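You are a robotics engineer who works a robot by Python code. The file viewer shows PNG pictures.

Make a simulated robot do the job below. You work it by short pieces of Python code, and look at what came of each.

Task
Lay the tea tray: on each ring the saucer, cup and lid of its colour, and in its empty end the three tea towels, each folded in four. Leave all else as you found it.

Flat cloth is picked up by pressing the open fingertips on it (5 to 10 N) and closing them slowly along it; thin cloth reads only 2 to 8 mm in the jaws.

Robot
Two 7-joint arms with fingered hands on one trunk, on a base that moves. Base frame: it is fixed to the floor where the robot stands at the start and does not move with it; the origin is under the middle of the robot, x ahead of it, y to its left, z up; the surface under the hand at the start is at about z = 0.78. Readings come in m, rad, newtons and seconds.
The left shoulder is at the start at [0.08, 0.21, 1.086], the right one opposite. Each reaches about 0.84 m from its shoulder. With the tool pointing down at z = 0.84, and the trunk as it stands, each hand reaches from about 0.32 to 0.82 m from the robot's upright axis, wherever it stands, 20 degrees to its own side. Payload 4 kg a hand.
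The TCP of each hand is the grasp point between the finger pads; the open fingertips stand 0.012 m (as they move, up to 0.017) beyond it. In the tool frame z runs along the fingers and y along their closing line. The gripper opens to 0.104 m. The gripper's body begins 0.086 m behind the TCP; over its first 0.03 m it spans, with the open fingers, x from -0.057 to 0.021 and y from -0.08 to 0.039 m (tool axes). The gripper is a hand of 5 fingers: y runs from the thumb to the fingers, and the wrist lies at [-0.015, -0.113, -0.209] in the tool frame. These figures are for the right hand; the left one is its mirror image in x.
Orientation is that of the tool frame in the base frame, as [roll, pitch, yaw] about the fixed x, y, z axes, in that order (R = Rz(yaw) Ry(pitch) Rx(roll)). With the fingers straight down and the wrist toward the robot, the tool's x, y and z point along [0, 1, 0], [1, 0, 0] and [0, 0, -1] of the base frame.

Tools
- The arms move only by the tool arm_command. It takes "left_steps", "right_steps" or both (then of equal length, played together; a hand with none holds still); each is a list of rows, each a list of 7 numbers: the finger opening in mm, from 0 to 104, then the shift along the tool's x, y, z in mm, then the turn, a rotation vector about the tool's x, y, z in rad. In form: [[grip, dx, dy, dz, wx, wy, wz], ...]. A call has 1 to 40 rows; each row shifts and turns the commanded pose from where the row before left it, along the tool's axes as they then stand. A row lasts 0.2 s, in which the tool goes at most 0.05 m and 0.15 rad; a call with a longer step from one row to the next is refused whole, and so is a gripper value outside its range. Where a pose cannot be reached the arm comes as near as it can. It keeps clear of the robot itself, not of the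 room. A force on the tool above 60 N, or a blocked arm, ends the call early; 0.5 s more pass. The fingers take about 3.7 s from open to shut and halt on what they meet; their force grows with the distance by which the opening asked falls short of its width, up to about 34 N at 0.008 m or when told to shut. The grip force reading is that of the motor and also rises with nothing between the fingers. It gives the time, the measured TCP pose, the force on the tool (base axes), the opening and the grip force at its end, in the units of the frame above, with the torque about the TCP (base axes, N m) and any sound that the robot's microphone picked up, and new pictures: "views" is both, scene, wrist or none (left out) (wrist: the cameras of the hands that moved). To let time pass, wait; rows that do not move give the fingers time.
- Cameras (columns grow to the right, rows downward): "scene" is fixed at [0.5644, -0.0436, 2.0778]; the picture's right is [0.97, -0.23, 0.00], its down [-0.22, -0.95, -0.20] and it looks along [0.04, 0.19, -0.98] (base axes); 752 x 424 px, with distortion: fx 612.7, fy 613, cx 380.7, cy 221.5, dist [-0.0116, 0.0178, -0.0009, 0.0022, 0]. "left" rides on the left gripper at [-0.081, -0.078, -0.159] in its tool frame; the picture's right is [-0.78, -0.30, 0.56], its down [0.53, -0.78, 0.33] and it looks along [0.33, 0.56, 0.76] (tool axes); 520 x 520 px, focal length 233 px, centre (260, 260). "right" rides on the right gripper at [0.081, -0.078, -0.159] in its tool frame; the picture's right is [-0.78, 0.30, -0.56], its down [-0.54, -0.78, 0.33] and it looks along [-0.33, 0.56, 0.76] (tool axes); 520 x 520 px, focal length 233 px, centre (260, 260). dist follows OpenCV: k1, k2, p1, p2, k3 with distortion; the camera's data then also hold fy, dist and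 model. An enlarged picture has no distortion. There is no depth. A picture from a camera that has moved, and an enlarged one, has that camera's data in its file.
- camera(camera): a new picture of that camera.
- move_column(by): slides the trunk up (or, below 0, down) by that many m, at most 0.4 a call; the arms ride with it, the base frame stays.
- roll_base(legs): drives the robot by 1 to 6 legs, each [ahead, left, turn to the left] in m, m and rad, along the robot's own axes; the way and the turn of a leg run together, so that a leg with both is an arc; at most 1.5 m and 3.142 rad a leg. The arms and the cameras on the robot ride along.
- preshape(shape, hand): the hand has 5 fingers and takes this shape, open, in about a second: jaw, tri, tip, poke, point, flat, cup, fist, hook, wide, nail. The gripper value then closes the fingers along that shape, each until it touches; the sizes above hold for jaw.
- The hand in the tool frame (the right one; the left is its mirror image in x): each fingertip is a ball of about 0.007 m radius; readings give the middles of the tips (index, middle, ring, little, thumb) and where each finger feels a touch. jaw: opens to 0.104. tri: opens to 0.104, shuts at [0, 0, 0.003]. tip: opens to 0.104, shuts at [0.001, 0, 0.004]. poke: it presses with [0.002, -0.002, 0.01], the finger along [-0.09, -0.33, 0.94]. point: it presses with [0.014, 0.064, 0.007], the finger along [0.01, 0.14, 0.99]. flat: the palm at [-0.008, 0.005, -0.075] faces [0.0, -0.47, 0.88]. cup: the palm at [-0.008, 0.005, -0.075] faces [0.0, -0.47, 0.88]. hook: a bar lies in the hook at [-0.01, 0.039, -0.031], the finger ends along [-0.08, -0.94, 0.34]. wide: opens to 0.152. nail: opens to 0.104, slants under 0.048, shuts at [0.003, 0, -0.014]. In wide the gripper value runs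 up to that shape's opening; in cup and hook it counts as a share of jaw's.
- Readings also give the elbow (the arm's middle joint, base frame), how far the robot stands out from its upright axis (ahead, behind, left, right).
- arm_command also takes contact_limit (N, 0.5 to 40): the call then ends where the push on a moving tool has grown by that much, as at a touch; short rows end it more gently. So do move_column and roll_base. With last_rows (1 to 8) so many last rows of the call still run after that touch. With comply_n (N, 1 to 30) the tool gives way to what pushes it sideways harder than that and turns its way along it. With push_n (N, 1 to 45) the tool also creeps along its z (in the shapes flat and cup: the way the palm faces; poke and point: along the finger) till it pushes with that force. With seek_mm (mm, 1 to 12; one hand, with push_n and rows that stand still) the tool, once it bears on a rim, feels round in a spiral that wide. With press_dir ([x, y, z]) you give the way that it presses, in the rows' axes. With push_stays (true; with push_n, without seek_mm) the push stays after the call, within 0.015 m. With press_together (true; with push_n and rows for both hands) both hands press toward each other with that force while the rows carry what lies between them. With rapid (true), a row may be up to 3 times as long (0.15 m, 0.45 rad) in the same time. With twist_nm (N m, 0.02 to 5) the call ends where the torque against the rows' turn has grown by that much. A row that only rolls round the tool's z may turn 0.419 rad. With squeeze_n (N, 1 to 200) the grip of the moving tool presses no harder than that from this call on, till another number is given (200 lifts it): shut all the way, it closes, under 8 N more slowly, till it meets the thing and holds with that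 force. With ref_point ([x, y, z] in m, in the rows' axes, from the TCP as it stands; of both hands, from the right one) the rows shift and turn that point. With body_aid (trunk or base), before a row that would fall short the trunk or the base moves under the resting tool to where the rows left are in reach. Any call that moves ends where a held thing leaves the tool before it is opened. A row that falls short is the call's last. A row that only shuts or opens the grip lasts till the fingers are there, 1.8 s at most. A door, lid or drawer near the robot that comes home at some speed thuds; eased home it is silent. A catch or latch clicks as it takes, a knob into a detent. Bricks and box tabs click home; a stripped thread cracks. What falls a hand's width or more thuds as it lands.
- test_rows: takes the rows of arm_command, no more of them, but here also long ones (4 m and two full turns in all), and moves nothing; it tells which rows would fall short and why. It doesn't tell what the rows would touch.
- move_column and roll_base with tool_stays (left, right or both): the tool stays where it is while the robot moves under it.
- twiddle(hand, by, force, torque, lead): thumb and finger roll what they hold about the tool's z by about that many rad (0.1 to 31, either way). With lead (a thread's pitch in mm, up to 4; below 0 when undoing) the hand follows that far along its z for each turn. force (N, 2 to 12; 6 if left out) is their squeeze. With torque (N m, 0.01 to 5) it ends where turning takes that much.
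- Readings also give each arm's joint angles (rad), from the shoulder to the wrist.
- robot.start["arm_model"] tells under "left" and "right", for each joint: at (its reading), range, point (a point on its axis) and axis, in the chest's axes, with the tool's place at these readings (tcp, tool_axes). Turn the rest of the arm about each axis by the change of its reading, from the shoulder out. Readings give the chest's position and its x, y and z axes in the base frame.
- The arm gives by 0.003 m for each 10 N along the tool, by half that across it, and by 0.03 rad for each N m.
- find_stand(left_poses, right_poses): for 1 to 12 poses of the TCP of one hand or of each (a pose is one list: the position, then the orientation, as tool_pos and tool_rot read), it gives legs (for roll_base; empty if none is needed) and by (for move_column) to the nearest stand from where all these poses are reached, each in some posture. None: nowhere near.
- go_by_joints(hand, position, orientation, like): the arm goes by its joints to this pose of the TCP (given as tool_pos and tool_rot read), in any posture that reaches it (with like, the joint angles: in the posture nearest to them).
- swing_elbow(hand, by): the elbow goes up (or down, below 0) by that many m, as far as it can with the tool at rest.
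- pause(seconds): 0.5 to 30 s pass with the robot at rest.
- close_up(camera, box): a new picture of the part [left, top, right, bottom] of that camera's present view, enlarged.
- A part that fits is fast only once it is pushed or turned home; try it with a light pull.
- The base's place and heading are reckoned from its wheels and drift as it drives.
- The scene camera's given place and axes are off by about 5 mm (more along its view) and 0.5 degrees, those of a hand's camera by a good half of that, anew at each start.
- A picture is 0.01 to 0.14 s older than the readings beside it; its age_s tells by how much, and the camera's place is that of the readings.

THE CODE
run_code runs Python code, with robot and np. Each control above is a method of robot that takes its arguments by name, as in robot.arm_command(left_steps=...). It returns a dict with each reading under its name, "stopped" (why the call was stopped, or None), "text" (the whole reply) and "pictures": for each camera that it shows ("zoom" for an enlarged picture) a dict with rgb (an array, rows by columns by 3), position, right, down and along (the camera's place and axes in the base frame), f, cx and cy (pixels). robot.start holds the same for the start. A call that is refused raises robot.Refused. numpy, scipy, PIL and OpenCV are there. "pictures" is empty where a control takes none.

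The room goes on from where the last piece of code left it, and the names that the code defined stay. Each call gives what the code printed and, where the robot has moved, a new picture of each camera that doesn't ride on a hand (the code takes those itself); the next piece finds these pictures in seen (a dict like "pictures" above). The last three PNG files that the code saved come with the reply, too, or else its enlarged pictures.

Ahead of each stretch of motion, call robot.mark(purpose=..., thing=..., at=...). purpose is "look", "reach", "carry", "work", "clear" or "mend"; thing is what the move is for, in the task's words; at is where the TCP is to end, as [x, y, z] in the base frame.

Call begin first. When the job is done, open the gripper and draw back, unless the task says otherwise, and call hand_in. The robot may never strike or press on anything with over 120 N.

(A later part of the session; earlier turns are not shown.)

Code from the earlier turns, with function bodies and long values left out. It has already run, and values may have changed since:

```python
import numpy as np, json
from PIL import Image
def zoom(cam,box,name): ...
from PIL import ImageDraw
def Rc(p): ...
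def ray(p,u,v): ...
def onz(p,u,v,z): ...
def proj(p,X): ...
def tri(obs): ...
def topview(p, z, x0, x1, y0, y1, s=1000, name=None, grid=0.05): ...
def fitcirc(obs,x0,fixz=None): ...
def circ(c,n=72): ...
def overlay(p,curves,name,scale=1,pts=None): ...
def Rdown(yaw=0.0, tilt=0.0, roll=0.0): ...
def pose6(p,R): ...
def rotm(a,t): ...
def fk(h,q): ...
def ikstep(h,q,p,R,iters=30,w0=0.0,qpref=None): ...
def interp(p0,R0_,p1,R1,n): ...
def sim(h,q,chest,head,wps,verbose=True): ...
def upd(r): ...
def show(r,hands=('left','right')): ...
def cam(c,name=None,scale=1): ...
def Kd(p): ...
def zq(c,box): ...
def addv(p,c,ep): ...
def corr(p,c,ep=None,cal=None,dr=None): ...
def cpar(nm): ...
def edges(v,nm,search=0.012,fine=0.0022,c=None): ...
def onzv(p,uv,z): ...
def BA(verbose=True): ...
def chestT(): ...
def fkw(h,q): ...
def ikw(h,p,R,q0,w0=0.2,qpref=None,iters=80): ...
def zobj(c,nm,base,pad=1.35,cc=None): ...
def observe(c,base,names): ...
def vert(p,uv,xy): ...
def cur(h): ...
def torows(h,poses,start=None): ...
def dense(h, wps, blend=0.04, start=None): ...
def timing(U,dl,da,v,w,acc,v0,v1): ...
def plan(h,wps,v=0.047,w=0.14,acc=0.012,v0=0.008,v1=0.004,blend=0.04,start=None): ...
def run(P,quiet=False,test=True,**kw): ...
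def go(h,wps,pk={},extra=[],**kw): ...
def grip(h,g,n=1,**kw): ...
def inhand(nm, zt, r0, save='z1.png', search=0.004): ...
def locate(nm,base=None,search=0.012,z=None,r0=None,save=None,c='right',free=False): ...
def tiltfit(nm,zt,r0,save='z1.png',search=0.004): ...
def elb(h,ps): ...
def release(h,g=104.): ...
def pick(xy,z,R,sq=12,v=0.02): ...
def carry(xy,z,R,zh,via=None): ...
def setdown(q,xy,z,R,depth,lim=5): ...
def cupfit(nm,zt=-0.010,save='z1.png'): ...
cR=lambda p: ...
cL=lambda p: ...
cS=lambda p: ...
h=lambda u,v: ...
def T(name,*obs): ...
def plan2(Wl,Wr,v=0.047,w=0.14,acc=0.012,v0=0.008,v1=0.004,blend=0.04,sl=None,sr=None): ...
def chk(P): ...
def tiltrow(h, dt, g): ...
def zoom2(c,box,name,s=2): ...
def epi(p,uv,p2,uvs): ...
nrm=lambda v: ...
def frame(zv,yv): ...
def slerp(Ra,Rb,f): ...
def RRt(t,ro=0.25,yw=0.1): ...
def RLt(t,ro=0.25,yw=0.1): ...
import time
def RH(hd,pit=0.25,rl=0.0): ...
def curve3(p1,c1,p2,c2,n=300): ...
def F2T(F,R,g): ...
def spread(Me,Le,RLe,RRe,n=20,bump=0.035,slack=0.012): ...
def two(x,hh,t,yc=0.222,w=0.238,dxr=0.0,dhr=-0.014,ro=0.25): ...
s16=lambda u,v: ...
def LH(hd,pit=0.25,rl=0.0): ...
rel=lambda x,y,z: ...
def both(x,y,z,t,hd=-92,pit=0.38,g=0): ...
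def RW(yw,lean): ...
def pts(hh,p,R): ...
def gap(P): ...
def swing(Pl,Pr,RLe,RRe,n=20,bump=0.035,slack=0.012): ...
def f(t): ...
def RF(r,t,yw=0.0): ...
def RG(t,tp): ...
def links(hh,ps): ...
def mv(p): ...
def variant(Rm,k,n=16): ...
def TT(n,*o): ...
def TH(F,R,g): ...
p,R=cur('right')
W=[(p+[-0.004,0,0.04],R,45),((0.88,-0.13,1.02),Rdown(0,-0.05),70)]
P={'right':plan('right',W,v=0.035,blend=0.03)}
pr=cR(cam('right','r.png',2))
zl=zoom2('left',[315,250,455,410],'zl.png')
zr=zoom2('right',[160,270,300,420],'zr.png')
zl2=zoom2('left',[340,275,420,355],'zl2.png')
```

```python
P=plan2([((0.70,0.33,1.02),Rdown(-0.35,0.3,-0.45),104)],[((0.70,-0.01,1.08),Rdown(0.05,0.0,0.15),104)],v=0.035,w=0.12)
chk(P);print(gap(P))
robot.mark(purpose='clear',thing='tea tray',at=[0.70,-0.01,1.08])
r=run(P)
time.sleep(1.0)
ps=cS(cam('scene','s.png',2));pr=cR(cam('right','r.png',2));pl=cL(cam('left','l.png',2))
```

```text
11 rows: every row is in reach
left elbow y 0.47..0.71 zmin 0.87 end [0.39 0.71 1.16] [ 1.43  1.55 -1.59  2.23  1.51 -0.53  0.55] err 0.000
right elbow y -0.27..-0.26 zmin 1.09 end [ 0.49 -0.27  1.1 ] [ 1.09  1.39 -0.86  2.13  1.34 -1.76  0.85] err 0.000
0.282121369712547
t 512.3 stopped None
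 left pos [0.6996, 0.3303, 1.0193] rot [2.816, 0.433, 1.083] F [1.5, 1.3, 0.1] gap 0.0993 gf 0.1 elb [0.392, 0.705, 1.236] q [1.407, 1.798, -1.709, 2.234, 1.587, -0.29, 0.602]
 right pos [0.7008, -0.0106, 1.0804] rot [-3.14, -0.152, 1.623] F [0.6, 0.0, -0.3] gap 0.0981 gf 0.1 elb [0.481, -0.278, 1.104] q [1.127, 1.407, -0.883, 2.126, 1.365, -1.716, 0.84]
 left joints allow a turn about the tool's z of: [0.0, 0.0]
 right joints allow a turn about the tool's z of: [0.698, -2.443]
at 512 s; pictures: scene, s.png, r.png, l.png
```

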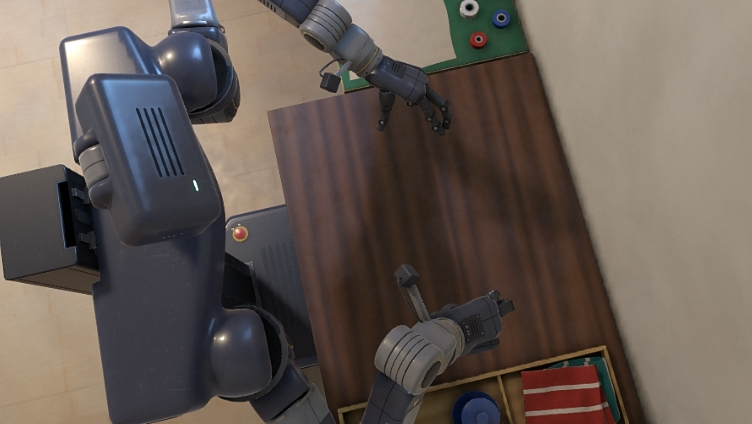

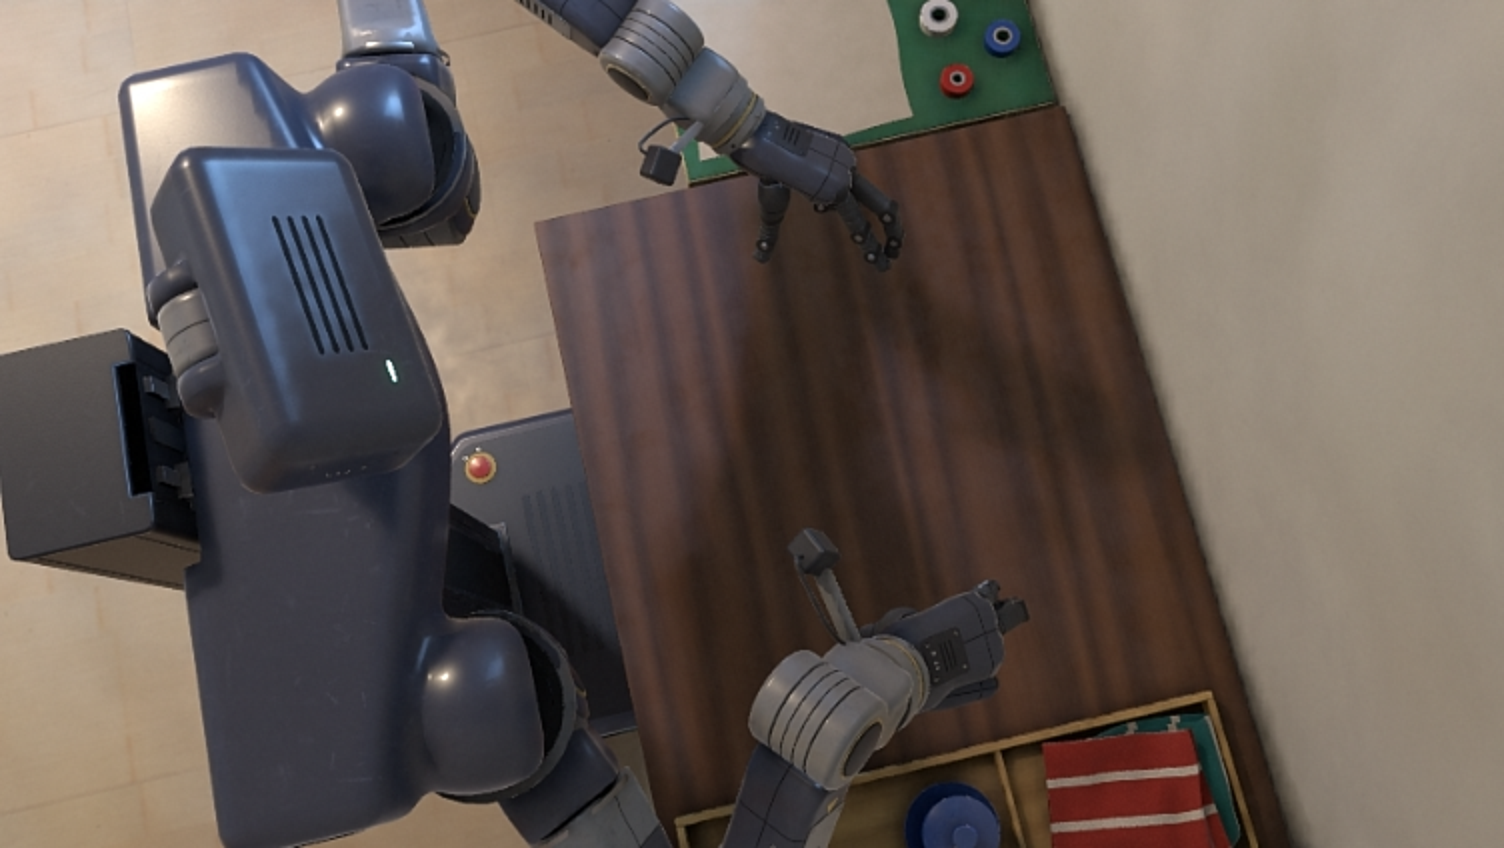

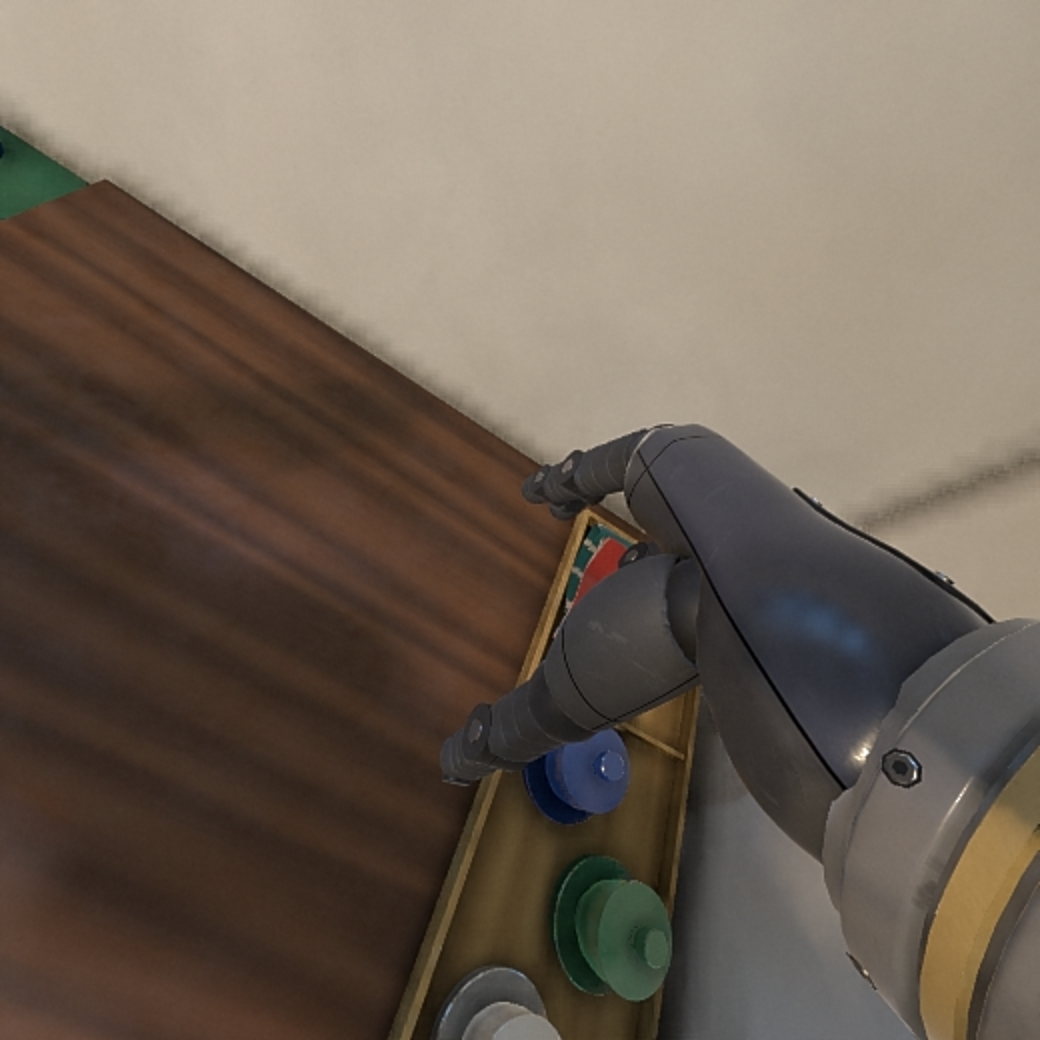

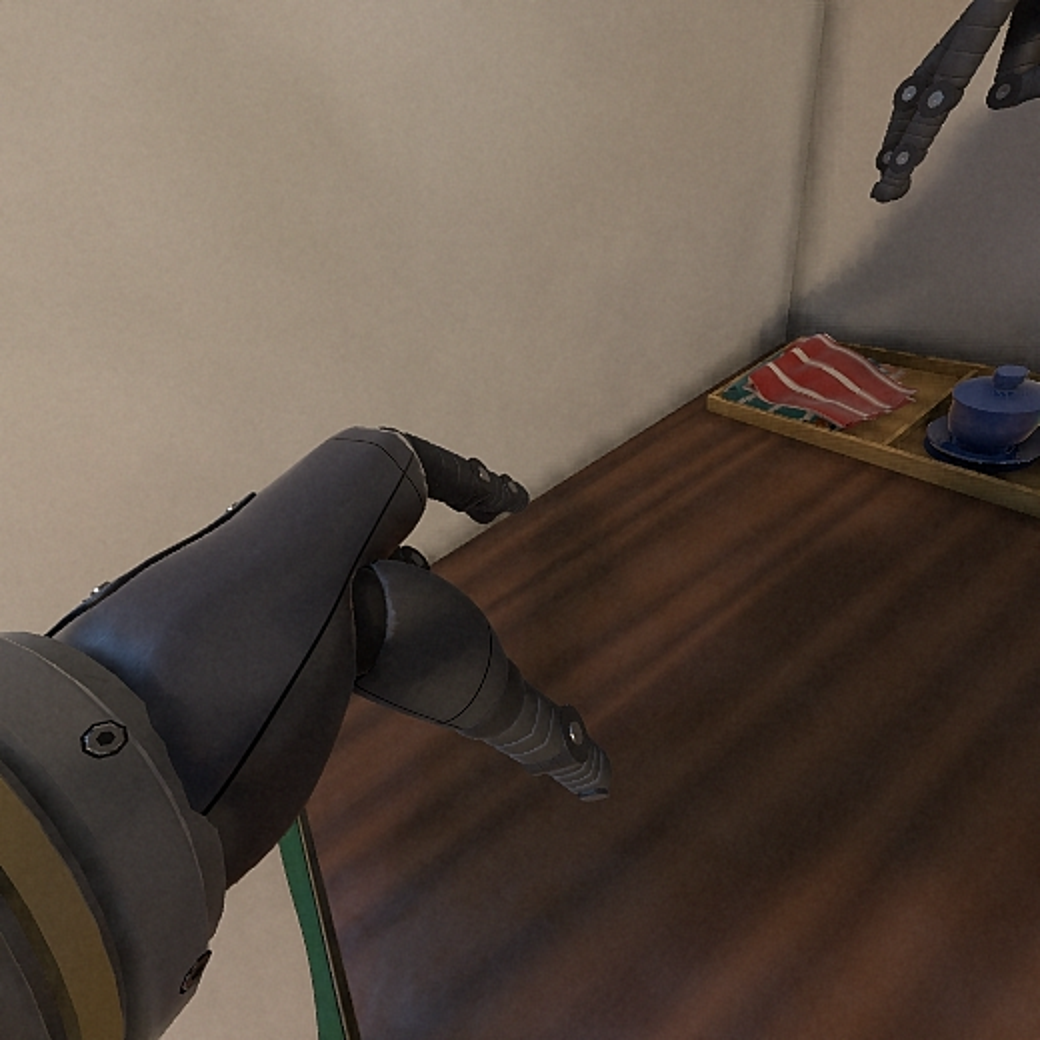

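```python
zr=zoom2('right',[195,355,360,520],'zr.png');zl=zoom2('left',[345,130,520,305],'zl.png');zs=zoom2('scene',[430,322,650,424],'zs.png')
Im=Image.open('zr.png');D=ImageDraw.Draw(Im)
for c in ((0.507,-0.215),(0.607,-0.286),(0.710,-0.215)):
    u=proj(zr,[[c[0],c[1],0.879]])[0]*2;D.ellipse([u[0]-4,u[1]-4,u[0]+4,u[1]+4],outline='yellow')
    a=np.linspace(0,2*np.pi,40)
    uv=proj(zr,np.c_[c[0]+0.04*np.cos(a),c[1]+0.04*np.sin(a),np.full(40,0.854)])*2
    for q in uv:D.ellipse([q[0]-1,q[1]-1,q[0]+1,q[1]+1],fill='yellow')
Im.save('zr.png')
```

```text
at 512 s; pictures: zl.png, zs.png, zr.png
```

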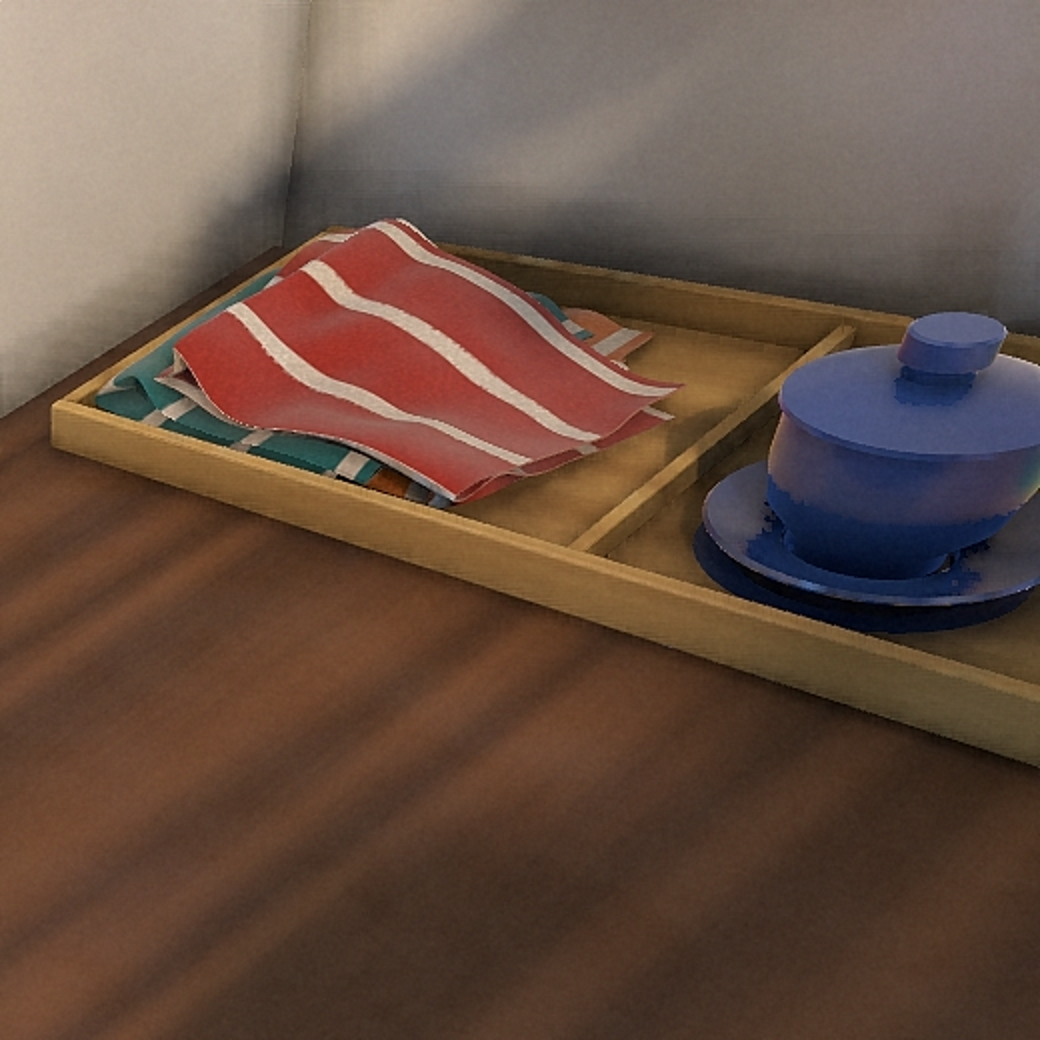

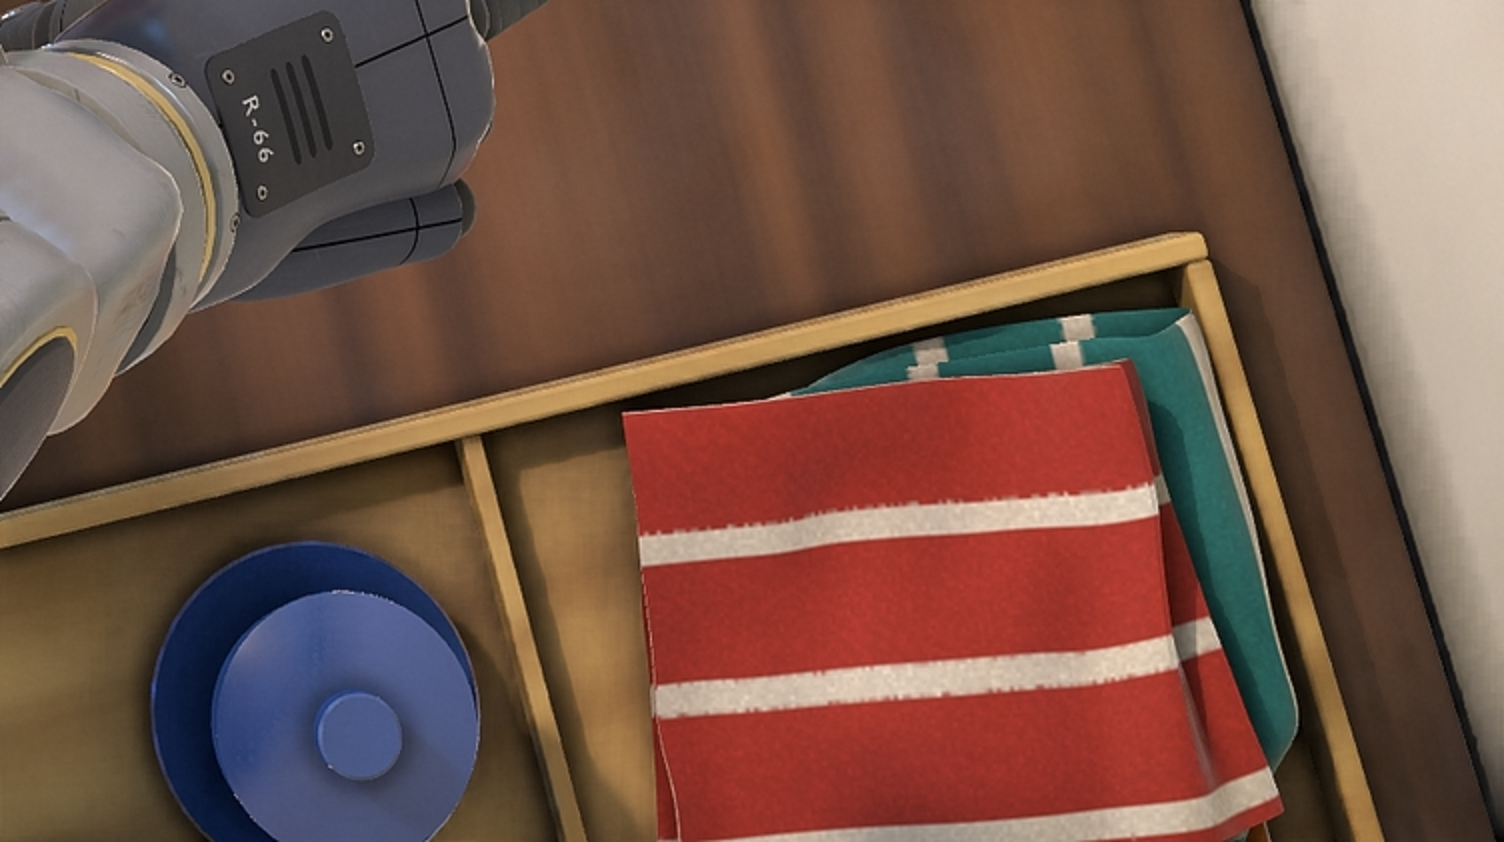

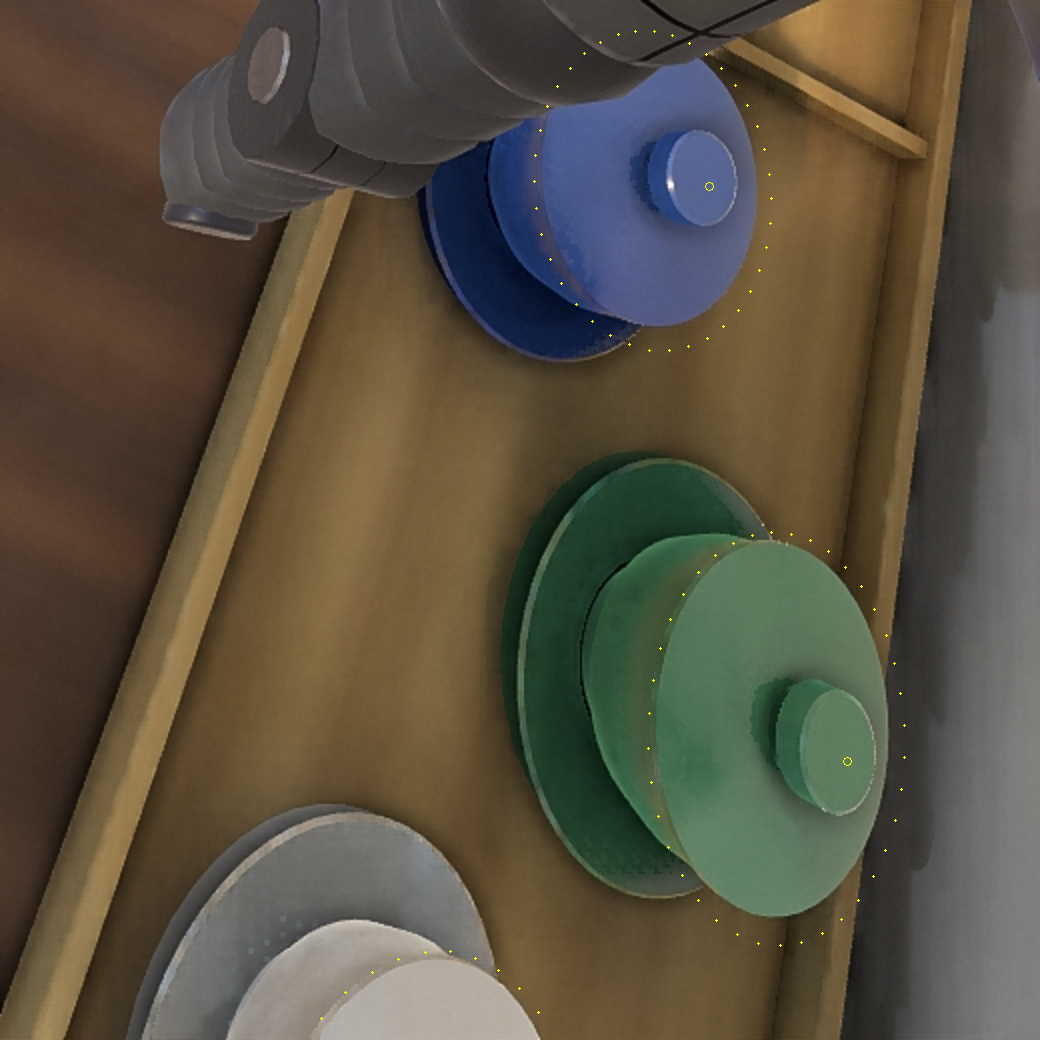

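Request:
hand_in()

```text
Handed in.
```

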